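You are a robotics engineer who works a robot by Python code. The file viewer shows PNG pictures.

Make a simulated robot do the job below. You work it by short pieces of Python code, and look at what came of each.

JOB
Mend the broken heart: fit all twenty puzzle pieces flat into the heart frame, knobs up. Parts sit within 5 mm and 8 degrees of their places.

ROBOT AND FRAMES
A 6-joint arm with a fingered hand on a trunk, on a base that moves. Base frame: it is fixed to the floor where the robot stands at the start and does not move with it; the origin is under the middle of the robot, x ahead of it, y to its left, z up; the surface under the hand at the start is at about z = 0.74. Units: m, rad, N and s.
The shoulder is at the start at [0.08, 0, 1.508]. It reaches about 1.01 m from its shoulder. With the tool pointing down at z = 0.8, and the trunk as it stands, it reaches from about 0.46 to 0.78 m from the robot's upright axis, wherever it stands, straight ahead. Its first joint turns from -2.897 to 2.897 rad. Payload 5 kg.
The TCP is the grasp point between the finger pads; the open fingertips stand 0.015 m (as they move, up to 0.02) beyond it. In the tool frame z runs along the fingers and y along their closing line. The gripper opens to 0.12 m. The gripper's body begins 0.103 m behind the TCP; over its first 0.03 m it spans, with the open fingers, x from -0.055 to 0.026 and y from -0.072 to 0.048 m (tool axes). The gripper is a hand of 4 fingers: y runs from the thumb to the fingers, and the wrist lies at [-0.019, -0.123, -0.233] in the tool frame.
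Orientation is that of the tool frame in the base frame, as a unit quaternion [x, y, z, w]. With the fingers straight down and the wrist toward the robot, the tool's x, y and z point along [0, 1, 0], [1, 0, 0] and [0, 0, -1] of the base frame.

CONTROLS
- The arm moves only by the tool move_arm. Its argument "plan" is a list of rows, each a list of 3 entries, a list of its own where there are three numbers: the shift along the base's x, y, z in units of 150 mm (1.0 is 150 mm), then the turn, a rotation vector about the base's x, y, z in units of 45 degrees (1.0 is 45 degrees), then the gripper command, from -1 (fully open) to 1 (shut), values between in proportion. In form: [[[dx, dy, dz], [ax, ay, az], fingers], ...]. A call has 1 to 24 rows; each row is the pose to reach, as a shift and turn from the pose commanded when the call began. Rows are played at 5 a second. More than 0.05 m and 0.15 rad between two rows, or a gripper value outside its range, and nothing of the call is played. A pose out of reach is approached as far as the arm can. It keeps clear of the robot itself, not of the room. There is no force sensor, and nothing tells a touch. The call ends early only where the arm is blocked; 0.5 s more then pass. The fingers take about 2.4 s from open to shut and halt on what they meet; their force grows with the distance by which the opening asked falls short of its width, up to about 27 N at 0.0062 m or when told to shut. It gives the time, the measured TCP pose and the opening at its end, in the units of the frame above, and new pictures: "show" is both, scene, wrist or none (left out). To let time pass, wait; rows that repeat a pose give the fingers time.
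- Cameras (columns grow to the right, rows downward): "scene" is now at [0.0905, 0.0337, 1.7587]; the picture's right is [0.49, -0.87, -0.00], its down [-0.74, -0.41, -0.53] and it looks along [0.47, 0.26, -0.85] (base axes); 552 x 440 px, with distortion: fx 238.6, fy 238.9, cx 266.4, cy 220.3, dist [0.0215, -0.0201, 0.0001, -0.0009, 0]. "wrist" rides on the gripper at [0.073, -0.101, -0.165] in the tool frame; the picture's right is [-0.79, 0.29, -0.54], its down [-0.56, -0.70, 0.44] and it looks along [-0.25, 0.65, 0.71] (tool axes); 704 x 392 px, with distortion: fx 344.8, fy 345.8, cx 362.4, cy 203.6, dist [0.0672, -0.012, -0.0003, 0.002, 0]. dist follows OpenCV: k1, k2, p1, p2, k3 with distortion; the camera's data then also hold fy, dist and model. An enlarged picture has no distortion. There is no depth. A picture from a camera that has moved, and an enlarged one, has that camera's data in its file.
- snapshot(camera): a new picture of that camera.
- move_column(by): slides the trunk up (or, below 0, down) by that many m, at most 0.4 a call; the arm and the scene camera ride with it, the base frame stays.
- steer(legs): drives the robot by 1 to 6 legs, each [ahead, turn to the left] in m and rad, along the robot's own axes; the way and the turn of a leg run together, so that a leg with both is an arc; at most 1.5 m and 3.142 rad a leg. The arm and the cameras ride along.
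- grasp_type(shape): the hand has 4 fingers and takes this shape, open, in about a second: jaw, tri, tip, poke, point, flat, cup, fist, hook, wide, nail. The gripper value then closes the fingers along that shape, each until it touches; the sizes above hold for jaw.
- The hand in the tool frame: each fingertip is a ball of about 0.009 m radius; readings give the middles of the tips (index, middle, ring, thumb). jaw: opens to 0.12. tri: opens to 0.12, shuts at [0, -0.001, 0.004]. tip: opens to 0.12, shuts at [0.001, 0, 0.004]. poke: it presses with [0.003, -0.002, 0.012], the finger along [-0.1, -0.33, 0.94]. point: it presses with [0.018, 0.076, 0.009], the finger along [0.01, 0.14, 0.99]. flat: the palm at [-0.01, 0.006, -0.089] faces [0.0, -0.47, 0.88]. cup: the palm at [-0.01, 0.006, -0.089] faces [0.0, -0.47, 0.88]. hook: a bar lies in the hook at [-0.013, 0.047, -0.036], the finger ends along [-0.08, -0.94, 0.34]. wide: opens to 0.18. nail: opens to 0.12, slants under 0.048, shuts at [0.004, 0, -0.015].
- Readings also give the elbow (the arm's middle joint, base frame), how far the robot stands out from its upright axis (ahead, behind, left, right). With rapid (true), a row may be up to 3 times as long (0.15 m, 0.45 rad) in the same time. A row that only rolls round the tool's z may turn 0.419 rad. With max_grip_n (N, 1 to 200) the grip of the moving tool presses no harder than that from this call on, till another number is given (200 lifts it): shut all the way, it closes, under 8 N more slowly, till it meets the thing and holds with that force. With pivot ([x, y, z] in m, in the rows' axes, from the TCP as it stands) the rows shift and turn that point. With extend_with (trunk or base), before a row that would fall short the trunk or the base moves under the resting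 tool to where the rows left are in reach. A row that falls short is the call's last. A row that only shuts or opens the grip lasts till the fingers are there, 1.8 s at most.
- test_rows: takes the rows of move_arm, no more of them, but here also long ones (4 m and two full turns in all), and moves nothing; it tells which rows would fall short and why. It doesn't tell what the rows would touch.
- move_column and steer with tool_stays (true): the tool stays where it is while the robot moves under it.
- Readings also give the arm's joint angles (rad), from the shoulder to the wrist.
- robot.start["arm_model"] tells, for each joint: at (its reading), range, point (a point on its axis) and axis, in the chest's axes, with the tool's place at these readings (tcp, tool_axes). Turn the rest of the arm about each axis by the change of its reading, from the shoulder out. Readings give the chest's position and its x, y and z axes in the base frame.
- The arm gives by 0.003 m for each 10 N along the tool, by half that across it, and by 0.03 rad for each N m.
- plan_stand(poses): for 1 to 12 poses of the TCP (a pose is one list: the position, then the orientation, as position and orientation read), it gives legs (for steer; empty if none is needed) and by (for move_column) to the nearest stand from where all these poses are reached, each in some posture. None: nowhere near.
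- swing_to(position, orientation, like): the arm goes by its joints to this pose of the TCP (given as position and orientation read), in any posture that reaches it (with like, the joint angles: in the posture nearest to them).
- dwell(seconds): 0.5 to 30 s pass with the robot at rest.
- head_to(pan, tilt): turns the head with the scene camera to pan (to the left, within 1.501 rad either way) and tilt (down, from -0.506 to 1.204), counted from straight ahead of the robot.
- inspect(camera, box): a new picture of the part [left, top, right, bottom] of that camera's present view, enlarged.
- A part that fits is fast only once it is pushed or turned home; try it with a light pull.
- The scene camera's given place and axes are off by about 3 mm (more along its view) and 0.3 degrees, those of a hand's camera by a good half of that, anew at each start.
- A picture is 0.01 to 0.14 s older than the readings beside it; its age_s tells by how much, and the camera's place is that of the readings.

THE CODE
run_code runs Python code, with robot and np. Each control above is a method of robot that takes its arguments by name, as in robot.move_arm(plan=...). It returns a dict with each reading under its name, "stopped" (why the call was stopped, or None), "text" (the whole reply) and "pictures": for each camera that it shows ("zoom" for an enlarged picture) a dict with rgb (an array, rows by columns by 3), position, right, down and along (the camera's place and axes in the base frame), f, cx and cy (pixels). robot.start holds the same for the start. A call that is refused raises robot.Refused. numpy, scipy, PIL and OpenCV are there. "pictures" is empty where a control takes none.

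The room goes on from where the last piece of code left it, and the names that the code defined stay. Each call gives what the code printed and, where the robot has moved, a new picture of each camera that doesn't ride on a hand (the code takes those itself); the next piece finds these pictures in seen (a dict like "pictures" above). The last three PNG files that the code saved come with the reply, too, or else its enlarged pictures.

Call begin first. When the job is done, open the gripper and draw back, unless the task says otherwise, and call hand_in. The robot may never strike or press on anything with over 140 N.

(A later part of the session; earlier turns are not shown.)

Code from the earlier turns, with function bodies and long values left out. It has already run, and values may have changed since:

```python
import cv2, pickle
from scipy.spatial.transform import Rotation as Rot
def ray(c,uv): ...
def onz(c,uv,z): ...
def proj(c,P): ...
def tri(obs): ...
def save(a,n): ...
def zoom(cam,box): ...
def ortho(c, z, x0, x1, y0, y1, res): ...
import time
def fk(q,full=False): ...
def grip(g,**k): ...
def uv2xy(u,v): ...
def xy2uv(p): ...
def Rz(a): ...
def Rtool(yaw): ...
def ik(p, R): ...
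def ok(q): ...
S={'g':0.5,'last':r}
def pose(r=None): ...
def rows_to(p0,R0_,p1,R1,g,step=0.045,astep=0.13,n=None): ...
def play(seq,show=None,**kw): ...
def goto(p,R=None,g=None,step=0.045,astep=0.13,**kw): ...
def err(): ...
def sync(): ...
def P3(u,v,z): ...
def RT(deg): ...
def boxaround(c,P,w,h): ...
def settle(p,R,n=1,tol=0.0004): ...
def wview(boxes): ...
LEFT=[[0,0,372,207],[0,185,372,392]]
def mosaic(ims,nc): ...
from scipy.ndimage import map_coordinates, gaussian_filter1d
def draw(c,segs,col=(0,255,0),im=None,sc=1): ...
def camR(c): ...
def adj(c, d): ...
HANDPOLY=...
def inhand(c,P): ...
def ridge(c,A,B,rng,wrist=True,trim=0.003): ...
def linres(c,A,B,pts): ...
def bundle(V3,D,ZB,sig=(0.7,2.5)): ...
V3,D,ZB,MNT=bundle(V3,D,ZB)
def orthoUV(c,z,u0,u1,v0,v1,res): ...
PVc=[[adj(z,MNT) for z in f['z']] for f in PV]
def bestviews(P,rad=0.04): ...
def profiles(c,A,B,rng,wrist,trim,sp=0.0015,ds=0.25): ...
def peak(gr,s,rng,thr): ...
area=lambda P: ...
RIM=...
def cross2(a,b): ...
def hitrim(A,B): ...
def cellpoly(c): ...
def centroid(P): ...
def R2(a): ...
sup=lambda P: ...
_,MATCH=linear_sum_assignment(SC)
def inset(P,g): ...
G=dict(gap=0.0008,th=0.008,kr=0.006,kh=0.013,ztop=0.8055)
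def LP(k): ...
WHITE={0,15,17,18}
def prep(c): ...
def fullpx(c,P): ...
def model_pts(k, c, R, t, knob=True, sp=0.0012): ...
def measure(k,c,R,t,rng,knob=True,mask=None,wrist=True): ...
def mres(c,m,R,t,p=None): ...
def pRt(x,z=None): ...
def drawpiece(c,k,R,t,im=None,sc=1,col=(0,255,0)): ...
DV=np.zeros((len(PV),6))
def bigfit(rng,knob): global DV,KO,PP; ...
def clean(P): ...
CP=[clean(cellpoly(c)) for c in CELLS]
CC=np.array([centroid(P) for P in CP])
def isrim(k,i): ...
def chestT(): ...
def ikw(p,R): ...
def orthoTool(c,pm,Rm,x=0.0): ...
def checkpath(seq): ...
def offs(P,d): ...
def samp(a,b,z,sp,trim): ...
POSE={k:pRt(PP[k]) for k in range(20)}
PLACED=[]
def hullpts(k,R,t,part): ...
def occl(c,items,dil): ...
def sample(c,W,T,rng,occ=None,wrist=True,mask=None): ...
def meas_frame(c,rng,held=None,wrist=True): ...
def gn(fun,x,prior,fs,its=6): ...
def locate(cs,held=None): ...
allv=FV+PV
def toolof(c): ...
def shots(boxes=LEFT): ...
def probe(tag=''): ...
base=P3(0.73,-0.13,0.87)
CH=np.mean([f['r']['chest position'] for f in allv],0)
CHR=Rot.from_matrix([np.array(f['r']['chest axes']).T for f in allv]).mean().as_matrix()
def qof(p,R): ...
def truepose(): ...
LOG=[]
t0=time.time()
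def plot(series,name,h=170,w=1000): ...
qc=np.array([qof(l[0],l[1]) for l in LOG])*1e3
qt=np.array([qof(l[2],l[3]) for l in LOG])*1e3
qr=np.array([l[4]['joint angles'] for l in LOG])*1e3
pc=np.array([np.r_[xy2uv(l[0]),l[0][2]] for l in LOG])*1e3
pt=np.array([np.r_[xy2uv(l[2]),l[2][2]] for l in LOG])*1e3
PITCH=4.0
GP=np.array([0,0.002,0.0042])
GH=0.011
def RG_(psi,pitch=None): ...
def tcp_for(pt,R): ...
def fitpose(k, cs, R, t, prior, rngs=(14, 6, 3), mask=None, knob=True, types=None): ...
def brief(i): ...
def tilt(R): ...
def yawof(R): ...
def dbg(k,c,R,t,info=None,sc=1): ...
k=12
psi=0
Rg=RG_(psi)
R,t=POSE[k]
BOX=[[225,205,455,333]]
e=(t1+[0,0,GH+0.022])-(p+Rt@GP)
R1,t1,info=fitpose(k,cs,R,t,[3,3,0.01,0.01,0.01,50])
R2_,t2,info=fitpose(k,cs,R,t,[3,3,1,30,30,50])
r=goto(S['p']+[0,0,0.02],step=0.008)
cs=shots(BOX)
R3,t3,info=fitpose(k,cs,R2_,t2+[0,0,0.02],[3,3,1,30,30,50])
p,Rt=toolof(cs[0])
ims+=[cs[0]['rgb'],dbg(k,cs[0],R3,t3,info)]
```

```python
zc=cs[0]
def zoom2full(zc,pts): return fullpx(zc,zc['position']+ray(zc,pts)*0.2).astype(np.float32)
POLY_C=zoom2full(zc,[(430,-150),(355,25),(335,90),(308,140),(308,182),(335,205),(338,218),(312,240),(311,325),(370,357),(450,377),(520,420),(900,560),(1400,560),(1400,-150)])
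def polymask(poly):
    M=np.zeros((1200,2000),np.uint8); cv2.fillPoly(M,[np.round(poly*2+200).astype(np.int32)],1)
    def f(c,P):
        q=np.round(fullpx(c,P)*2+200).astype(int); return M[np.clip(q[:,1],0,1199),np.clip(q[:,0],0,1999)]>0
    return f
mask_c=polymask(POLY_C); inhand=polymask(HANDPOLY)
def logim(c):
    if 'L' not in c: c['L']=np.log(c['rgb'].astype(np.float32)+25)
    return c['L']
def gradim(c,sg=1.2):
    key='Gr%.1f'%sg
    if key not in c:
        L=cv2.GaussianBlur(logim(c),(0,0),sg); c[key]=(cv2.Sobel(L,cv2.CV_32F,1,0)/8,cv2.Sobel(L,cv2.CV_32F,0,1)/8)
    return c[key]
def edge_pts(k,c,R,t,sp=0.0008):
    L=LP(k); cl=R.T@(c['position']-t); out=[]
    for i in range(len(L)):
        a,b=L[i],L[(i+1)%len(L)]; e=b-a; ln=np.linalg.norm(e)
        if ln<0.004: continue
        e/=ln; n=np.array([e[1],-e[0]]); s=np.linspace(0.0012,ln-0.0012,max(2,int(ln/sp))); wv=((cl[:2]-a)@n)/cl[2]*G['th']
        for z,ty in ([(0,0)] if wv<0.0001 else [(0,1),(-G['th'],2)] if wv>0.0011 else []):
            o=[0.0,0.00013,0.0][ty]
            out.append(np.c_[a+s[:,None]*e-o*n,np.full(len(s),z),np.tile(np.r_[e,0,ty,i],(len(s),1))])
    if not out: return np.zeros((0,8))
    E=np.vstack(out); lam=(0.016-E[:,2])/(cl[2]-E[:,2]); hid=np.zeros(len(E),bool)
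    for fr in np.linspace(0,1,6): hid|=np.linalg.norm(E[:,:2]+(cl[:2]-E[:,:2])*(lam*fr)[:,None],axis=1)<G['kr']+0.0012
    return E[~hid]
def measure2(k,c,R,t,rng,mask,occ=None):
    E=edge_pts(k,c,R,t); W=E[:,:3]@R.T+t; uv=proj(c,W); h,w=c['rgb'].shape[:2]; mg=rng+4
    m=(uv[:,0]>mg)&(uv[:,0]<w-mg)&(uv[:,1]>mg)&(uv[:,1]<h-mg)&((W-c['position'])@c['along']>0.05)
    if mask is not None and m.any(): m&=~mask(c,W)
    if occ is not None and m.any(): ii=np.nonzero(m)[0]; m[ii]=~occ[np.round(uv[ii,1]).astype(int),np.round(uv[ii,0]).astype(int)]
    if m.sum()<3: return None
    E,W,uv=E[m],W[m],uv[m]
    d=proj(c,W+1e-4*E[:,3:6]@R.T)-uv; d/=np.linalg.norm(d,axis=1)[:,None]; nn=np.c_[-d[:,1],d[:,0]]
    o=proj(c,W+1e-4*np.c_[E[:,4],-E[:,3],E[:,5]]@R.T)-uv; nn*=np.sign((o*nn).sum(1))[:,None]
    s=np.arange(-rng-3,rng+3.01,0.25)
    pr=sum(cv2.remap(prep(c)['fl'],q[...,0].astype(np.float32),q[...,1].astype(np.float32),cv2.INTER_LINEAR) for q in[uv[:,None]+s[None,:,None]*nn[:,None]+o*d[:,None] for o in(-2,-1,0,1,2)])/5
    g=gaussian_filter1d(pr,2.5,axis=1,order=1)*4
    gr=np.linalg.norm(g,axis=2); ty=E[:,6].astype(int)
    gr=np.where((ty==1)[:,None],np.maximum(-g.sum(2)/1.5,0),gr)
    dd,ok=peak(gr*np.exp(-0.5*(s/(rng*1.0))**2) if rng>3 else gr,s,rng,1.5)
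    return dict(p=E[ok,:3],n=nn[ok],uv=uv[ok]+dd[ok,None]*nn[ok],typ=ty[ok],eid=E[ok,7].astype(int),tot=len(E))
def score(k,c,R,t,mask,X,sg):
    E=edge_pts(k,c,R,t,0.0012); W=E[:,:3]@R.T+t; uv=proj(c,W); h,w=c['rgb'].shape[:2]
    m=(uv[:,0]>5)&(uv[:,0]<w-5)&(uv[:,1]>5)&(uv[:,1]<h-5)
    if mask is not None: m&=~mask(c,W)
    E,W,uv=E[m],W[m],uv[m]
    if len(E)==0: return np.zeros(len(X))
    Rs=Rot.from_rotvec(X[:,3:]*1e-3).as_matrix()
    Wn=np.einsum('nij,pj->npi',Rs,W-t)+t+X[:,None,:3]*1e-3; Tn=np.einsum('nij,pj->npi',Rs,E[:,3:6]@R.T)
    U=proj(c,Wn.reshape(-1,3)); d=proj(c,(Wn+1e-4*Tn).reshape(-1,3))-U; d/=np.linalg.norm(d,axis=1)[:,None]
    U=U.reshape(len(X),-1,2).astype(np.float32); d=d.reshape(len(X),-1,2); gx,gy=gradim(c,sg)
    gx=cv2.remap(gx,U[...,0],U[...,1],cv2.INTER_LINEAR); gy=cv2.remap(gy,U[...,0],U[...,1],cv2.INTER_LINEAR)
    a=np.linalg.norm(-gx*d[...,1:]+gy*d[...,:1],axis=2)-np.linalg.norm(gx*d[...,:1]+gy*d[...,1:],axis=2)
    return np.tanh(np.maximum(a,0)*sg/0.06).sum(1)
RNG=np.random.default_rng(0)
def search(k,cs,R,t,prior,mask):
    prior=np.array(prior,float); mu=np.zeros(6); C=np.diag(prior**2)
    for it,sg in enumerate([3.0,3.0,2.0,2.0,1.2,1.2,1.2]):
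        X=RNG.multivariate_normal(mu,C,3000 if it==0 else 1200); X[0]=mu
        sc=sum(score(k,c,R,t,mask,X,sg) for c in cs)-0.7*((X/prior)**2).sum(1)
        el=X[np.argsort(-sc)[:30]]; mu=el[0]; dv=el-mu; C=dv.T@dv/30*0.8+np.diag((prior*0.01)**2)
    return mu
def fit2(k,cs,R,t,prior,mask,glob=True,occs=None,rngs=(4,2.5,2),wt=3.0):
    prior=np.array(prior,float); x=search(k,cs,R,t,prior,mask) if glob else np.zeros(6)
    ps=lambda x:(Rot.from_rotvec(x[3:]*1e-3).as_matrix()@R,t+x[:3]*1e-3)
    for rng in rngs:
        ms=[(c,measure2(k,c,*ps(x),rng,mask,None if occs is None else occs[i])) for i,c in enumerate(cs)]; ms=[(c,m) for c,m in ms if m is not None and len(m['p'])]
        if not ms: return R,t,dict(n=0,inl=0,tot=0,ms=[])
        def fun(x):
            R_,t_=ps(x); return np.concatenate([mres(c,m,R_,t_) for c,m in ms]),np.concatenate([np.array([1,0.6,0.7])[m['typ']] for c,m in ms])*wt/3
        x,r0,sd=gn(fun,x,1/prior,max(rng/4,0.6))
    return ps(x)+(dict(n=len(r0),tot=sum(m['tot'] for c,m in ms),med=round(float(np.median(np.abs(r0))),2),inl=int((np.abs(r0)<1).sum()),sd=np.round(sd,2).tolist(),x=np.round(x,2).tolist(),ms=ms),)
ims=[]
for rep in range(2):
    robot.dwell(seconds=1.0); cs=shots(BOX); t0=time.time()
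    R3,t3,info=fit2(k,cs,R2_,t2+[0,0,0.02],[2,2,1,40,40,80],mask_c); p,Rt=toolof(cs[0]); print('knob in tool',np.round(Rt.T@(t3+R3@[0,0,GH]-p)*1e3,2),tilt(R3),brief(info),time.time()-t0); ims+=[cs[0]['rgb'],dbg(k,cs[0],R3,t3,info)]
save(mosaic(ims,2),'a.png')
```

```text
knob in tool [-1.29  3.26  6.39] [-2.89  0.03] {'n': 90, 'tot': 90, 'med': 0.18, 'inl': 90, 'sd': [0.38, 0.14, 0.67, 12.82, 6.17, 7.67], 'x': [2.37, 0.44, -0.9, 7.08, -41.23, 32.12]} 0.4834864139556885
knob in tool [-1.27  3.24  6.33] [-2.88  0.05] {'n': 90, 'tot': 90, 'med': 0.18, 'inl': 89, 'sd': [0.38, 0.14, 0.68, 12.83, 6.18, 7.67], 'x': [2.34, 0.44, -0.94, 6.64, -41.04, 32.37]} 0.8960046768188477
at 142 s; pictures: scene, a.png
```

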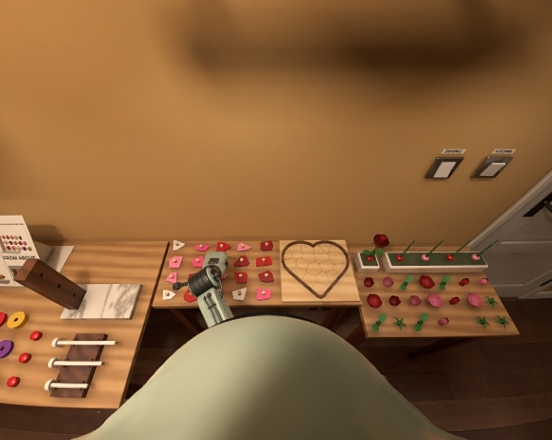

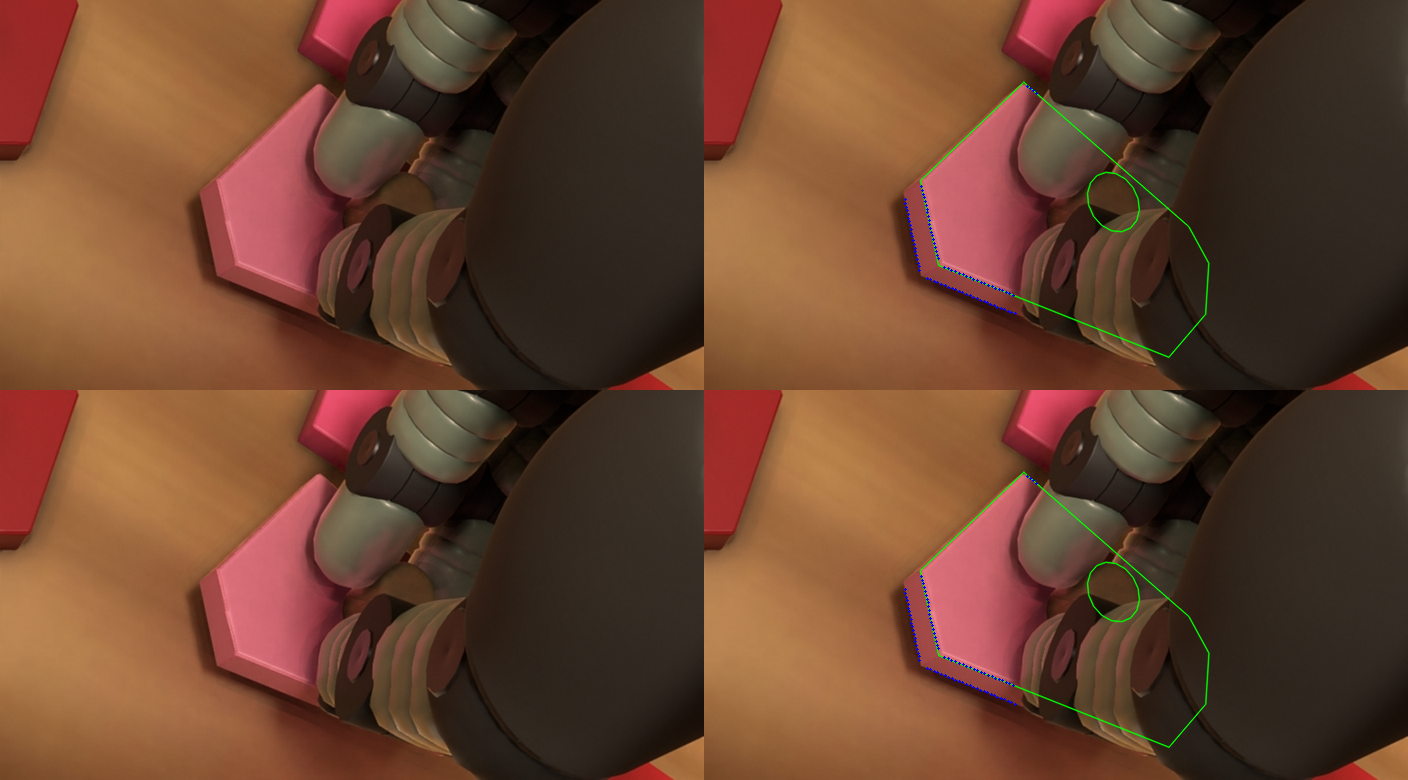

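```python
def edge_pts(k,c,R,t,sp=0.0008):
    L=LP(k); cl=R.T@(c['position']-t); out=[]
    for i in range(len(L)):
        a,b=L[i],L[(i+1)%len(L)]; e=b-a; ln=np.linalg.norm(e)
        if ln<0.004: continue
        e/=ln; n=np.array([e[1],-e[0]]); s=np.linspace(0.0012,ln-0.0012,max(2,int(ln/sp))); wv=((cl[:2]-a)@n)/cl[2]*G['th']
        for z,ty in ([(0,0)] if wv<0.0001 else [(0,1),(-G['th'],2)] if wv>0.0009 else [(-G['th']/2,3)]):
            o=[0.0,0.00013,0.0,0.0][ty]
            out.append(np.c_[a+s[:,None]*e-o*n,np.full(len(s),z),np.tile(np.r_[e,0,ty,i],(len(s),1))])
    if not out: return np.zeros((0,8))
    E=np.vstack(out); lam=(0.016-E[:,2])/(cl[2]-E[:,2]); hid=np.zeros(len(E),bool)
    for fr in np.linspace(0,1,6): hid|=np.linalg.norm(E[:,:2]+(cl[:2]-E[:,:2])*(lam*fr)[:,None],axis=1)<G['kr']+0.0012
    return E[~hid]
TW=np.array([1,0.6,0.7,0.15])
_LP={}
def LP(k):
    if k not in _LP: _LP[k]=inset(CP[MATCH[k]]-CC[MATCH[k]],G['gap'])
    return _LP[k]
def inview(c,t,mg=150):
    if (t-c['position'])@c['along']<0.06: return False
    x,y=proj(c,t)[0]; h,w=c['rgb'].shape[:2]; return -mg<x<w+mg and -mg<y<h+mg
def meas_static(k,c,R,t,rng,mask,held=None):
    items=[hullpts(j,*POSE[j],'knob') for j in POSE if j!=k and np.linalg.norm(POSE[j][1]-t)<0.09]
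    if held: items+=[hullpts(*held,p) for p in('body','knob')]
    occ=occl(c,items,int(rng+2))
    E=edge_pts(k,c,R,t,0.0012)
    if k in PLACED: E=E[E[:,6]<2]
    if len(E)<3: return None
    q=sample(c,E[:,:3]@R.T+t,E[:,3:6]@R.T,rng,occ,True,mask)
    if q is None: return None
    idx,uv,nn,s,pr=q; E=E[idx]; ty=E[:,6].astype(int)
    g=gaussian_filter1d(pr,2.5,axis=1,order=1)*4; gr=np.linalg.norm(g,axis=2); dark=ty==1
    if k in PLACED:
        # edges with a neighbour or the rim right behind: take the darkening into the joint
        o=(E[:,:3]+0.0025*np.c_[E[:,4],-E[:,3],E[:,5]])@R.T+t
        nb=np.array([cv2.pointPolygonTest((RIM*1e3).astype(np.float32),(float(p[0]*1e3),float(p[1]*1e3)),False)<0 for p in o])
        for j in PLACED:
            if j!=k and j in POSE and np.linalg.norm(POSE[j][1]-t)<0.085:
                Pj=(wpoly(j)*1e3).astype(np.float32); nb|=np.array([cv2.pointPolygonTest(Pj,(float(p[0]*1e3),float(p[1]*1e3)),False)>0 for p in o])
        dark|=nb
    gr=np.where(dark[:,None],np.maximum(-g.sum(2)/1.5,0),gr)
    dd,ok=peak(gr*np.exp(-0.5*(s/rng)**2) if rng>3 else gr,s,rng,2.0)
    return dict(p=E[ok,:3],n=nn[ok],uv=uv[ok]+dd[ok,None]*nn[ok],typ=ty[ok],eid=E[ok,7].astype(int),tot=len(E))
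def wpoly(k,R=None,t=None):
    if R is None: R,t=POSE[k]
    return (np.c_[LP(k),np.zeros(len(LP(k)))]@R.T+t)[:,:2]
def locate(cs,held=None,skip=(),rngs=(6,3,2)):
    x=np.zeros(6)
    for rng in rngs:
        ms=[]
        for c in cs:
            prep(c); ca=adj(c,x*1e-3); m=meas_frame(ca,rng,held)
            if m is not None and len(m['p']): ms.append((c,m))
            nf=sum(len(m['p']) for c_,m in ms)
            for j in POSE:
                if j in skip or (held and j==held[0]) or not inview(ca,POSE[j][1],40): continue
                if j not in PLACED and xy2uv(c['position'])[1]<0.1: continue
                m=meas_static(j,ca,*POSE[j],rng,None,held)
                if m is not None and len(m['p'])>5: m['p']=m['p']@POSE[j][0].T+POSE[j][1]; m['w']=TW[m['typ']]*(0.05 if j in PLACED else 0.15); ms.append((c,m))
        if not ms: return x,0,0,np.ones(6)
        grp=[]
        for c in cs:
            mm=[m for c_,m in ms if c_ is c]
            if mm: grp.append((c,{a:np.concatenate([m[a] for m in mm]) for a in('p','uv','n','w')}))
        def fun(x): return np.concatenate([((proj(adj(c,x*1e-3),m['p'])-m['uv'])*m['n']).sum(1) for c,m in grp]),np.concatenate([m['w'] for c,m in grp])*2
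        x,r0,sd=gn(fun,x,np.array([1.7,1.7,1.7,1.1,1.1,1.1]),max(rng/5,0.5))
    return x,len(r0),np.median(np.abs(r0)),sd
def fit2(k,cs,R,t,prior,mask,glob=True,occs=None,rngs=(4,2.5,2),wt=2.0):
    prior=np.array(prior,float); x=search(k,cs,R,t,prior,mask) if glob else np.zeros(6)
    ps=lambda x:(Rot.from_rotvec(x[3:]*1e-3).as_matrix()@R,t+x[:3]*1e-3)
    for rng in rngs:
        ms=[(c,measure2(k,c,*ps(x),rng,mask,None if occs is None else occs[i])) for i,c in enumerate(cs)]; ms=[(c,m) for c,m in ms if m is not None and len(m['p'])]
        if not ms: return R,t,dict(n=0,inl=0,tot=0,ms=[])
        def fun(x):
            R_,t_=ps(x); return np.concatenate([mres(c,m,R_,t_) for c,m in ms]),np.concatenate([TW[m['typ']] for c,m in ms])*wt
        x,r0,sd=gn(fun,x,1/prior,max(rng/4,0.6))
    return ps(x)+(dict(n=len(r0),tot=sum(m['tot'] for c,m in ms),med=round(float(np.median(np.abs(r0))),2),inl=int((np.abs(r0)<1).sum()),sd=np.round(sd,2).tolist(),x=np.round(x,2).tolist(),ms=ms),)
H={}
def look(held=None,skip=(),wait=0.5):
    if wait: S['last']=robot.dwell(seconds=max(wait,0.5))
    cs=shots(BOX+LEFT); h=None
    if held is not None:
        p,Rt=toolof(cs[0]); h=(held,Rt@H['R'],p+Rt@H['t'])
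    x,nn,md,sd=locate(cs,h,skip); cs=[adj(c,x*1e-3) for c in cs]; p,Rt=toolof(cs[0])
    return dict(cs=cs,p=p,R=Rt,x=x,n=nn,md=md,sd=sd)
def inhandfit(k,o,prior,glob=True,upd=True):
    R,t,info=fit2(k,o['cs'][:1],o['R']@H['R'],o['p']+o['R']@H['t'],prior,mask_c,glob)
    if upd: H['R']=o['R'].T@R; H['t']=o['R'].T@(t-o['p'])
    return R,t,info
def show_(tag,R,t,info,o=None,ref=None):
    s='%s uvz %s yaw %.2f tilt %s inl %d/%d sd %s'%(tag,np.round(np.r_[xy2uv(t),t[2]]*1e3,2),yawof(R),tilt(R),info['inl'],info['tot'],info.get('sd'))
    if o: s+=' cam n%d md%.2f sd%.2f'%(o['n'],o['md'],o['sd'][:3].max())
    print(s)
def move_piece(o,R,t,Rd,td,**kw):
    # shift the command so that the held piece goes from (R,t) to (Rd,td)
    dR=Rd@R.T; pn=td+dR@(o['p']-t)
    return goto(S['p']+(pn-o['p']),dR@S['R'],**kw)
H['R']=Rt.T@R3; H['t']=Rt.T@(t3-p); Rk,tk=POSE[k]; ims=[]
show_('orig',Rk,tk,dict(inl=0,tot=0))
o=look(k); R,t,info=inhandfit(k,o,[1,1,1,30,30,30]); show_('held',R,t,info,o); ims.append(dbg(k,o['cs'][0],R,t,info))
for dz in (0.004,0.0005,-0.0005):
    move_piece(o,R,t,Rk,tk+[0,0,dz],step=0.006)
    o=look(k); R,t,info=inhandfit(k,o,[.5,.5,.5,15,15,15]); show_('held %.1f'%(dz*1e3),R,t,info,o); print('   in tool',np.round(H['t']*1e3,2))
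ims.append(dbg(k,o['cs'][0],R,t,info))
r=play([(S['p'],S['R'],0.7)]); print(r['width'],r['fingertips'])
o=look(k); R,t,info=fit2(k,o['cs'][:1],Rz(np.radians(yawof(R))),np.r_[t[:2],G['ztop']],[1,1,.01,.01,.01,30],mask_c); show_('open',R,t,info,o); ims.append(dbg(k,o['cs'][0],R,t,info))
POSE[k]=(R,t)
goto(S['p']+[0,0,0.02],step=0.008); goto(S['p']+P3(0,-0.04,0.03))
o=look(skip=[k]); R,t,info=fit2(k,o['cs'],R,t,[1,1,.01,.01,.01,30],inhand); show_('after',R,t,info,o); ims.append(dbg(k,o['cs'][2],R,t,info)); POSE[k]=(R,t)
save(mosaic(ims,2),'a.png')
```

```text
orig uvz [670.55 289.95 805.47] yaw -16.48 tilt [ 0. -0.] inl 0/0 sd None
held uvz [672.71 289.32 822.98] yaw -14.07 tilt [-3.28 -0.22] inl 121/132 sd [0.28, 0.07, 0.5, 7.41, 4.14, 3.82] cam n1532 md0.33 sd0.16
held 4.0 uvz [671.13 289.86 809.54] yaw -16.48 tilt [-0.17  0.27] inl 123/132 sd [0.18, 0.07, 0.36, 6.19, 3.85, 3.35] cam n1349 md0.32 sd0.15
   in tool [-1.64  3.7  18.65]
held 0.5 uvz [671.49 290.82 805.09] yaw -16.36 tilt [-0.47 -0.14] inl 131/132 sd [0.18, 0.06, 0.36, 6.28, 3.93, 3.34] cam n1276 md0.33 sd0.16
   in tool [-1.75  3.92 18.91]
held -0.5 uvz [670.11 289.68 804.94] yaw -16.40 tilt [-0.15 -0.04] inl 131/132 sd [0.18, 0.06, 0.36, 6.35, 3.93, 3.36] cam n1279 md0.32 sd0.15
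   in tool [-1.82  3.99 19.12]
0.0185 [[0.0113, 0.0166, 0.0048], [-0.0109, 0.0183, 0.0052], [-0.0331, -0.0073, -0.0654], [0.0002, -0.0199, 0.0034]]
open uvz [668.82 289.93 805.47] yaw -15.20 tilt [-0.  0.] inl 112/132 sd [0.06, 0.05, 0.01, 0.01, 0.01, 3.6] cam n1274 md0.31 sd0.15
after uvz [668.83 289.99 805.47] yaw -14.99 tilt [ 0. -0.] inl 506/552 sd [0.02, 0.02, 0.01, 0.01, 0.01, 1.04] cam n1559 md0.27 sd0.19
at 150 s; pictures: scene, a.png
```

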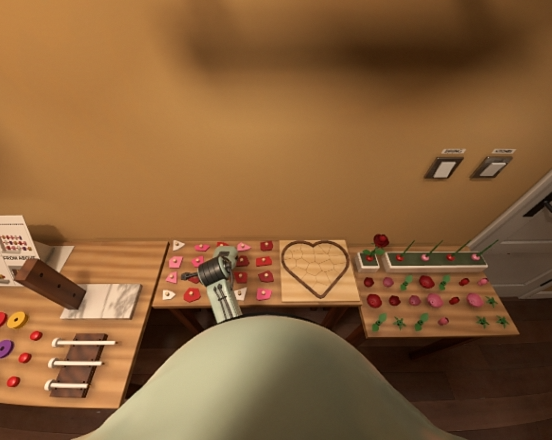

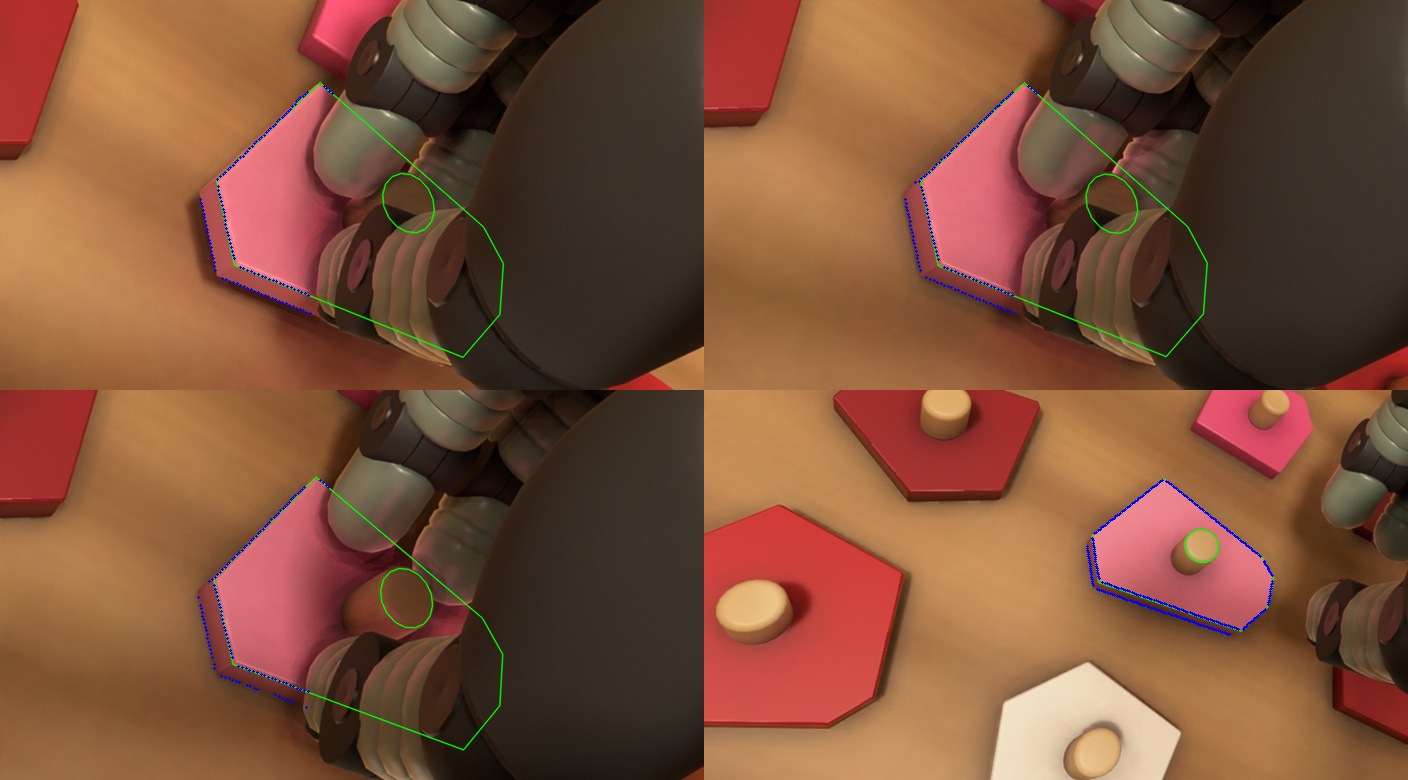

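```python
PITCH=1.0; GP=np.array([-0.0005,0.002,0.0045]); GH=0.011
PL=[1.5,1.5,.01,.01,.01,30]
def fit_rest(k,o,cams=None,mask=None,prior=PL,glob=True):
    R,t=POSE[k]; return fit2(k,o['cs'] if cams is None else [o['cs'][i] for i in cams],R,t,prior,mask or inhand,glob)
def approach(k,psi,pitch=None,g=0.6,up=0.05):
    Rg=RG_(psi,pitch); R,t=POSE[k]
    goto(tcp_for(t+[0,0,GH+up],Rg),Rg,g=g); goto(tcp_for(t+[0,0,GH+0.02],Rg),Rg,step=0.02)
    o=look(skip=[k]); R,t,info=fit_rest(k,o); POSE[k]=(R,t); show_('pick %d'%k,R,t,info,o)
    if info['inl']<0.5*info['tot'] or info['inl']<60: save(dbg(k,o['cs'][0],R,t,info),'a.png'); raise RuntimeError('poor fit')
    e=t+[0,0,GH+0.02]-(o['p']+o['R']@GP); goto(S['p']+e); goto(S['p']+[0,0,-0.0185],step=0.007)
    for it in range(4):
        o=look(skip=[k]); R,t,info=fit_rest(k,o,[0],mask_c,[.5,.5,.01,.01,.01,5],False)
        e=t+[0,0,GH]-(o['p']+o['R']@GP); print('   grasp error',np.round(o['R'].T@e*1e3,2))
        if np.abs(o['R'].T@e).max()<0.0007 or it==3: break
        goto(S['p']+e*0.9)
        if np.abs(o['R'].T@e)[:2].max()<0.0005: break
    return o
def close(k,force=5):
    R,t=POSE[k]
    r=play([(S['p'],S['R'],0.76)]); r=play([(S['p'],S['R'],1.0)],max_grip_n=force); S['last']=r=robot.dwell(seconds=1.5)
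    p,Rt=toolof(adj(zoom('wrist',BOX[0]),MNT)) if False else pose()
    H['R']=Rt.T@R; H['t']=Rt.T@(t-p)
    o=look(k,wait=0); H['R']=o['R'].T@R; H['t']=o['R'].T@(t-o['p'])
    R,t,info=inhandfit(k,o,[1.2,1.2,0.25,20,20,50]); show_('closed w%.4f'%r['width'],R,t,info,o); print('   tips',r['fingertips'][0],r['fingertips'][1],r['fingertips'][3],'in tool',np.round(H['t']*1e3,2))
    return o,R,t,info
ims=[]
def cycle(k,psi,force,rel):
    approach(k,psi); o,R,t,info=close(k,force); ims.append(dbg(k,o['cs'][0],R,t,info))
    goto(S['p']+[0,0,0.01],step=0.005)
    o=look(k); R,t,info=inhandfit(k,o,[.5,.5,.25,20,20,20]); show_('lifted',R,t,info,o); print('   in tool',np.round(H['t']*1e3,2))
    move_piece(o,R,t,Rz(np.radians(yawof(R))),np.r_[t[:2],G['ztop']-0.0005],step=0.004)
    o=look(k); R,t,info=inhandfit(k,o,[.5,.5,.25,20,20,20],upd=False); show_('down',R,t,info,o)
    rel()
    o=look(k); R,t,info=fit2(k,o['cs'][:1],Rz(np.radians(yawof(R))),np.r_[t[:2],G['ztop']],[1,1,.01,.01,.01,30],mask_c); show_('open',R,t,info,o); POSE[k]=(R,t)
    ims.append(dbg(k,o['cs'][0],R,t,info))
    goto(S['p']+[0,0,0.025],step=0.008)
def relA():
    r=play([(S['p'],S['R'],1.0)],max_grip_n=1); r=robot.dwell(seconds=1.0); print('   1N',r['width'],r['fingertips'])
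    r=play([(S['p'],S['R'],0.7)]); print('   ',r['width'])
def relB():
    r=play([(S['p'],S['R'],g) for g in np.linspace(0.98,0.7,15)]); print('   ',r['width'])
cycle(12,0,5,relA); cycle(12,0,5,relB)
save(mosaic(ims,2),'a.png')
```

```text
pick 12 uvz [669.01 290.03 805.47] yaw -15.00 tilt [0. 0.] inl 251/278 sd [0.06, 0.05, 0.01, 0.01, 0.01, 3.55] cam n1557 md0.33 sd0.15
   grasp error [ 1.44 -0.28  2.68]
   grasp error [ 0.69 -1.04  2.1 ]
   grasp error [ 0.41 -0.34  2.39]
closed w0.0189 uvz [668.56 290.7  805.27] yaw -15.38 tilt [-0.64  0.5 ] inl 130/141 sd [0.13, 0.05, 0.23, 5.61, 3.94, 3.18] cam n1331 md0.34 sd0.15
   tips [0.0107, 0.0175, 0.0045] [-0.0116, 0.0149, 0.0035] [-0.0005, -0.0175, 0.0033] in tool [-0.66  0.4  17.  ]
lifted uvz [667.8  292.19 809.99] yaw -14.37 tilt [1.83 1.28] inl 114/144 sd [0.14, 0.03, 0.23, 5.62, 3.71, 2.13] cam n1365 md0.37 sd0.16
   in tool [ 1.95  1.46 16.9 ]
down uvz [669.94 293.   807.88] yaw -17.20 tilt [0.42 1.17] inl 116/142 sd [0.15, 0.02, 0.23, 5.55, 3.65, 2.05] cam n1464 md0.35 sd0.14
   1N 0.005 [[0.0128, 0.0143, 0.005], [-0.0112, 0.0103, 0.004], [-0.0331, -0.008, -0.0678], [-0.0004, -0.01, 0.0041]]
    0.0194
open uvz [671.37 292.8  805.47] yaw -16.97 tilt [-0.  0.] inl 123/140 sd [0.04, 0.02, 0.01, 0.01, 0.01, 2.05] cam n1460 md0.35 sd0.14
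pick 12 uvz [671.55 292.78 805.47] yaw -16.85 tilt [-0.  0.] inl 273/294 sd [0.05, 0.04, 0.01, 0.01, 0.01, 2.99] cam n1424 md0.36 sd0.17
   grasp error [ 1.24 -0.55  2.34]
   grasp error [-0.48 -0.19  2.3 ]
closed w0.0144 uvz [671.35 293.17 805.35] yaw -16.80 tilt [-0.81  0.34] inl 130/135 sd [0.13, 0.03, 0.23, 5.94, 4.32, 1.97] cam n1271 md0.37 sd0.14
   tips [0.0111, 0.0156, 0.004] [-0.0128, 0.0158, 0.0024] [0.0, -0.0165, 0.0032] in tool [-1.17  1.48 17.44]
lifted uvz [670.19 293.54 810.44] yaw -14.40 tilt [-1.57  1.86] inl 132/141 sd [0.12, 0.03, 0.23, 6.18, 4.17, 2.29] cam n1370 md0.37 sd0.15
   in tool [ 0.58  1.66 17.76]
down uvz [670.8  293.58 807.03] yaw -15.04 tilt [ 1.2  -1.56] inl 82/138 sd [0.13, 0.06, 0.24, 6.64, 4.42, 3.96] cam n1298 md0.37 sd0.15
    0.0195
open uvz [674.8  292.87 805.47] yaw -12.45 tilt [-0.  0.] inl 99/133 sd [0.06, 0.05, 0.01, 0.01, 0.01, 3.57] cam n1291 md0.38 sd0.15
at 185 s; pictures: scene, a.png
```

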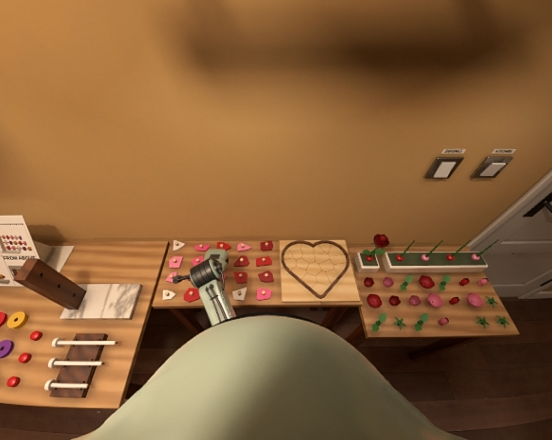

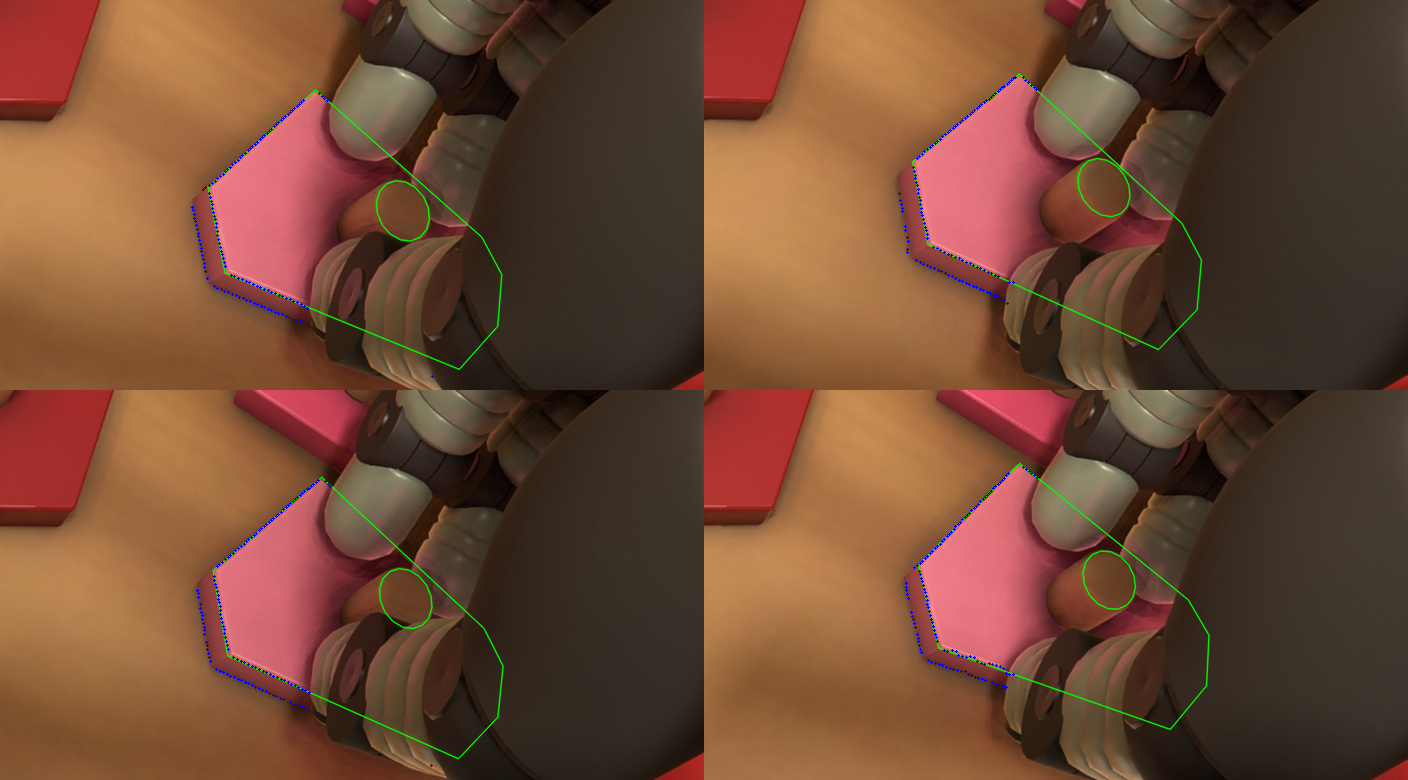

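```python
GP=np.array([-0.0005,0.002,0.0085])
def approach(k,psi,pitch=None,g=0.62,up=0.05):
    Rg=RG_(psi,pitch); R,t=POSE[k]
    goto(tcp_for(t+[0,0,GH+up],Rg),Rg,g=g); goto(tcp_for(t+[0,0,GH+0.02],Rg),Rg,step=0.02)
    o=look(skip=[k]); R,t,info=fit_rest(k,o,prior=[2.5,2.5,.01,.01,.01,50]); POSE[k]=(R,t); show_('pick %d'%k,R,t,info,o)
    if info['inl']<0.5*info['tot'] or info['inl']<60: save(dbg(k,o['cs'][0],R,t,info),'a.png'); raise RuntimeError('poor fit')
    e=t+[0,0,GH+0.02]-(o['p']+o['R']@GP); goto(S['p']+e); goto(S['p']+[0,0,-0.019],step=0.007); zs=0
    for it in range(4):
        o=look(skip=[k]); R,t,info=fit_rest(k,o,[0],mask_c,[.5,.5,.01,.01,.01,5],False)
        e=t+[0,0,GH]-(o['p']+o['R']@GP); et=o['R'].T@e; print('   grasp error',np.round(et*1e3,2))
        if (np.abs(et)<[0.0007,0.0009,0.0007]).all() or it==3: break
        e[2]=max(e[2]*0.8,-0.003-zs); zs+=e[2]
        goto(S['p']+e)
    return o
ims=[]
cycle(12,0,5,relA); cycle(12,0,5,relB)
save(mosaic(ims,2),'a.png')
```

```text
pick 12 uvz [674.78 293.17 805.47] yaw -12.18 tilt [-0.  0.] inl 256/306 sd [0.05, 0.05, 0.01, 0.01, 0.01, 3.29] cam n1370 md0.32 sd0.17
   grasp error [ 0.37 -0.56  2.59]
   grasp error [-0.9  -0.5   0.95]
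   grasp error [ 0.43  0.62 -0.49]
closed w0.0025 uvz [675.6  293.07 805.28] yaw -12.46 tilt [-1.03  1.02] inl 130/138 sd [0.13, 0.05, 0.23, 5.78, 3.78, 3.28] cam n1200 md0.41 sd0.16
   tips [0.0111, 0.0097, 0.0041] [-0.0113, 0.0098, 0.0053] [-0.0008, -0.0123, 0.0041] in tool [-0.29  3.34 19.35]
lifted uvz [675.22 293.33 815.9 ] yaw -11.46 tilt [-0.59  1.01] inl 124/138 sd [0.12, 0.06, 0.22, 5.95, 3.7, 3.53] cam n1325 md0.34 sd0.17
   in tool [-0.16  3.46 19.47]
down uvz [675.32 292.18 804.96] yaw -11.42 tilt [-0.65  0.84] inl 129/138 sd [0.12, 0.05, 0.22, 5.85, 3.79, 3.2] cam n1230 md0.39 sd0.16
   1N 0.0029 [[0.0122, 0.01, 0.0051], [-0.0117, 0.0095, 0.0048], [-0.0325, -0.0088, -0.0688], [0.0002, -0.0131, 0.0027]]
    0.017
open uvz [674.9  292.55 805.47] yaw -11.13 tilt [-0.  0.] inl 82/138 sd [0.06, 0.06, 0.01, 0.01, 0.01, 3.98] cam n1225 md0.39 sd0.16
pick 12 uvz [674.87 292.54 805.47] yaw -11.15 tilt [-0.  0.] inl 235/308 sd [0.05, 0.05, 0.01, 0.01, 0.01, 3.26] cam n1367 md0.35 sd0.17
   grasp error [0.89 1.39 2.06]
   grasp error [-0.2   0.47  1.15]
   grasp error [-0.33  0.53  0.27]
closed w0.0018 uvz [676.71 292.04 805.4 ] yaw -11.90 tilt [-1.21  0.94] inl 123/135 sd [0.13, 0.05, 0.23, 6.05, 3.93, 3.51] cam n1208 md0.37 sd0.16
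   tips [0.0111, 0.0088, 0.005] [-0.0111, 0.0112, 0.0045] [0.0, -0.011, 0.0041] in tool [-1.29  3.99 20.16]
lifted uvz [677.4  292.33 814.8 ] yaw -12.11 tilt [-1.2   0.53] inl 106/136 sd [0.12, 0.08, 0.22, 7.04, 3.98, 4.48] cam n1322 md0.34 sd0.17
   in tool [-1.21  3.87 20.23]
down uvz [677.62 290.51 804.32] yaw -11.97 tilt [-1.06  0.68] inl 122/135 sd [0.12, 0.05, 0.23, 6.09, 3.97, 3.4] cam n1196 md0.36 sd0.16
    0.0148
open uvz [676.59 291.13 805.47] yaw -11.25 tilt [-0.  0.] inl 83/135 sd [0.07, 0.07, 0.01, 0.01, 0.01, 4.23] cam n1195 md0.37 sd0.16
at 221 s; pictures: scene, a.png
```

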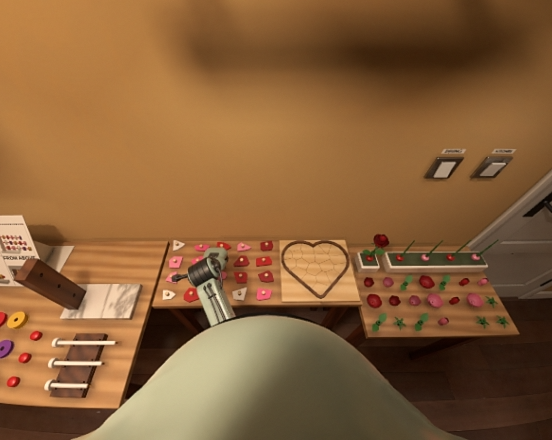

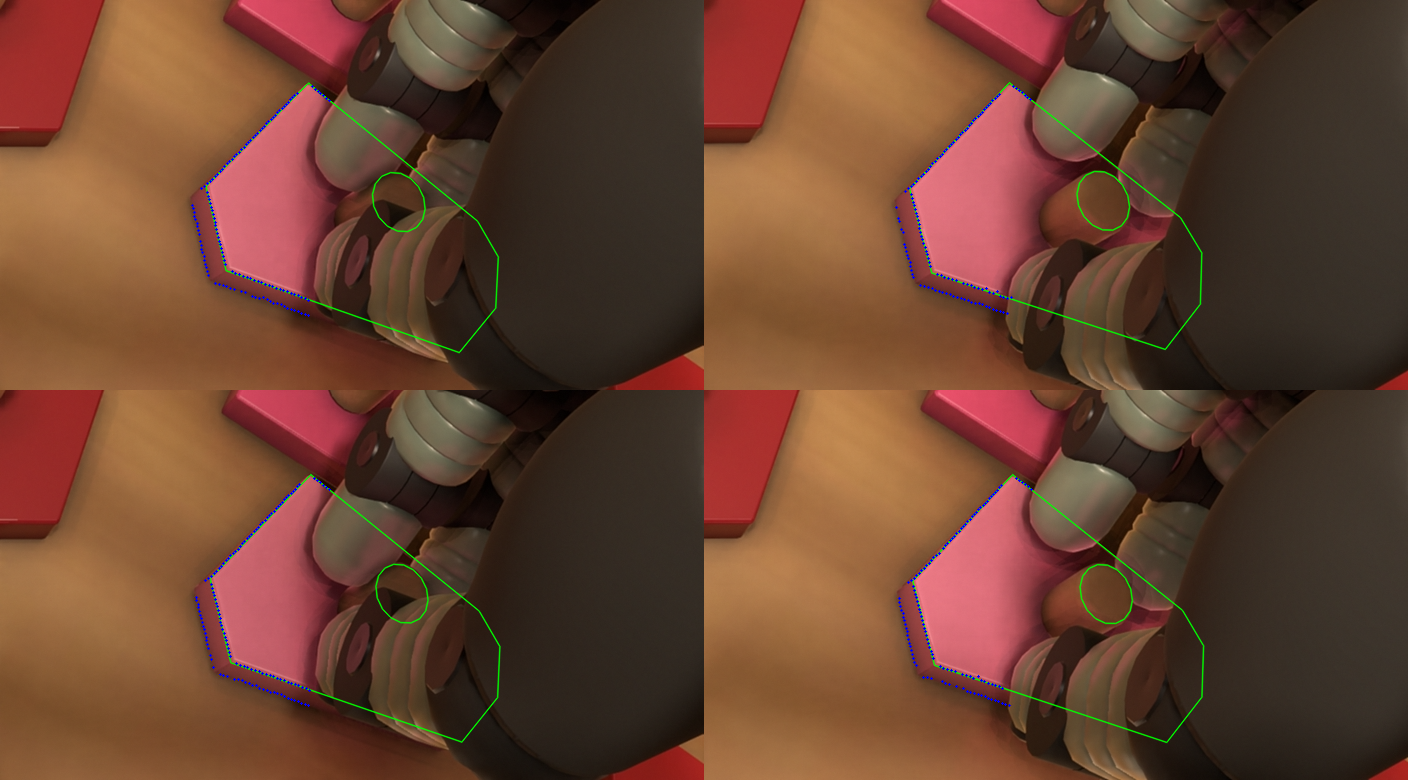

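```python
o=look(skip=[]); 
for name,cams in [('BOX',o['cs'][:1]),('LEFT',o['cs'][1:]),('PV',[adj(c,DV[i]*1e-3) for i in(0,2,4,8,9) for c in PVc[i]])]:
    acc={}
    for c in cams:
        for j in range(20):
            if name=='PV' and j==12: continue
            if not inview(c,POSE[j][1],40): continue
            m=meas_static(j,c,*POSE[j],3,None)
            if m is None or len(m['p'])<5: continue
            r0=mres(c,m,*POSE[j])
            for ty in range(4): acc.setdefault((ty,j in WHITE),[]).extend(-r0[m['typ']==ty])
    print(name,{a:(len(b),round(float(np.median(b)),2)) for a,b in sorted(acc.items()) if len(b)})
from scipy.optimize import linprog, minimize
def sepline(A,B):
    # best separating edge between convex ccw polygons: (gap, normal pointing from B to A, owner, point)
    best=(-9,)
    for own,(P,Q) in enumerate([(B,A),(A,B)]):
        e=np.roll(P,-1,0)-P; e/=np.linalg.norm(e,axis=1)[:,None]; n=np.c_[e[:,1],-e[:,0]]
        d=np.einsum('ijk,ik->ij',Q[None]-P[:,None],n).min(1); i=d.argmax()
        if d[i]>best[0]: best=(d[i],n[i]*(1 if own==0 else -1),own,P[i])
    return best
RIMf=(RIM*1e3).astype(np.float32)
def rimgap(A): return min(cv2.pointPolygonTest(RIMf,(float(p[0]*1e3),float(p[1]*1e3)),True) for p in A)*1e-3
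def rimcons(A,lim=0.006):
    out=[]; e=np.roll(RIM,-1,0)-RIM; L=np.linalg.norm(e,axis=1); e=e/L[:,None]; n=np.c_[-e[:,1],e[:,0]]
    for p in A:
        s=((p-RIM)*e).sum(1); d=((p-RIM)*n).sum(1)
        for i in np.nonzero((s>-0.002)&(s<L+0.002)&(np.abs(d)<lim))[0]:
            if (i==0 and s[i]<0) or (i==len(RIM)-1 and s[i]>L[i]): continue
            out.append((p,n[i],d[i]))
    return out
def contacts(A,B,lim=0.006):
    g,n,own,p0=sepline(A,B)
    if g>lim: return []
    tn=np.array([-n[1],n[0]]); out=[]
    if own==0:
        # clip A's near boundary to B's extent
        hb=(B@n).max(); lo,hi=(B[B@n>hb-0.003]@tn).min()-0.002,(B[B@n>hb-0.003]@tn).max()+0.002; P=A; sg=1; h=hb
    else:
        ha=(A@n).min(); lo,hi=(A[A@n<ha+0.003]@tn).min()-0.002,(A[A@n<ha+0.003]@tn).max()+0.002; P=B; sg=-1; h=ha
    pts=[p for p in P if lo<=p@tn<=hi]
    for a,b in zip(P,np.roll(P,-1,0)):
        for x in(lo,hi):
            if (a@tn-x)*(b@tn-x)<0: pts.append(a+(b-a)*(x-a@tn)/((b-a)@tn))
    return [(p,n,sg*(p@n-h)) for p in pts if sg*(p@n-h)<lim]
def poly_at(k,x): return LP(k)@R2(x[2]).T+x[:2]
def cons_for(k,x,others):
    A=poly_at(k,x); cs=rimcons(A)
    for j,B in others.items():
        if np.linalg.norm(B.mean(0)-x[:2])<0.1: cs+=contacts(A,B)
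    return cs
def roomiest(k,x,others,maxd=0.003,cap=0.002):
    x0=np.array(x,float); x=x0.copy()
    for it in range(2):
        cs=cons_for(k,x,others)
        if not cs: return x,cap
        Aub=[];b=[]
        for p,n,d in cs: Aub.append([-n[0],-n[1],-cross2(p-x[:2],n)/0.03,1,0,0,0]); b.append(d*1e3)
        off=(x-x0)*[1e3,1e3,30]
        for i in range(3):
            for s in(1,-1): row=[0]*7; row[i]=s; row[4+i]=-1; Aub.append(row); b.append(-s*off[i])
        s=linprog([0,0,0,-1,0.08,0.08,0.2],Aub,b,bounds=[(None,None)]*3+[(None,cap*1e3),(0,maxd*1e3),(0,maxd*1e3),(0,1.0)])
        x=x+s.x[:3]*[1e-3,1e-3,1/30]
    return x,s.x[3]*1e-3
NOM={k:np.r_[CC[MATCH[k]],0.0] for k in range(20)}
def compact(last,gmin=0.25):
    X={k:NOM[k].copy() for k in range(20)}
    rows=[];b=[];N=60
    ring=[]
    for k in range(20):
        A=poly_at(k,X[k])
        def jac(k,p,n): r=np.zeros(N+21); r[3*k:3*k+3]=[n[0],n[1],cross2(p-X[k][:2],n)/0.03]; return r
        for p,n,d in rimcons(A): rows.append(-jac(k,p,n)); b.append(d*1e3-0.15)
        for j in range(k):
            for p,n,d in contacts(A,poly_at(j,X[j])):
                r=-(jac(k,p,n)-jac(j,p,n))
                if last in(k,j): r[N+(j if k==last else k)]=1
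                rows.append(r); b.append(d*1e3-gmin)
    c=np.zeros(N+21); c[N+20]=-5
    for j in range(20):
        if j!=last and contacts(poly_at(last,X[last]),poly_at(j,X[j]),0.0015):
            r=np.zeros(N+21); r[N+20]=1; r[N+j]=-1; rows.append(r); b.append(0); c[N+j]=-0.3
    s=linprog(c,np.array(rows),b,bounds=[(-2,2),(-2,2),(-0.15,0.15)]*20+[(0,2)]*21)
    return {k:X[k]+s.x[3*k:3*k+3]*[1e-3,1e-3,1/30] for k in range(20)},s.x[N+20]+gmin
for last in (16,4,11,12,17,7,13): print(last,compact(last)[1])
```

```text
BOX {(0, False): (22, 0.13), (1, False): (34, 0.23), (2, False): (41, -1.06), (3, False): (28, -0.95)}
LEFT {(0, False): (501, 0.08), (0, True): (39, 0.16), (1, False): (414, 0.09), (1, True): (46, 0.47), (2, False): (388, 0.1), (2, True): (46, -0.77), (3, False): (27, -0.51)}
PV {(0, False): (3591, -0.05), (0, True): (673, 0.11), (1, False): (2687, -0.04), (1, True): (406, 0.2), (2, False): (2354, -0.13), (2, True): (280, 0.1), (3, False): (266, -1.23), (3, True): (49, -1.67)}
16 1.8875149920686365
4 1.9990894505698042
11 1.8407636141801085
12 1.9117186360199139
17 2.089402257243165
7 1.9575398708299774
13 2.25
at 221 s; pictures: scene, 540_zoom.png, 541_zoom.png, 542_zoom.png
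```

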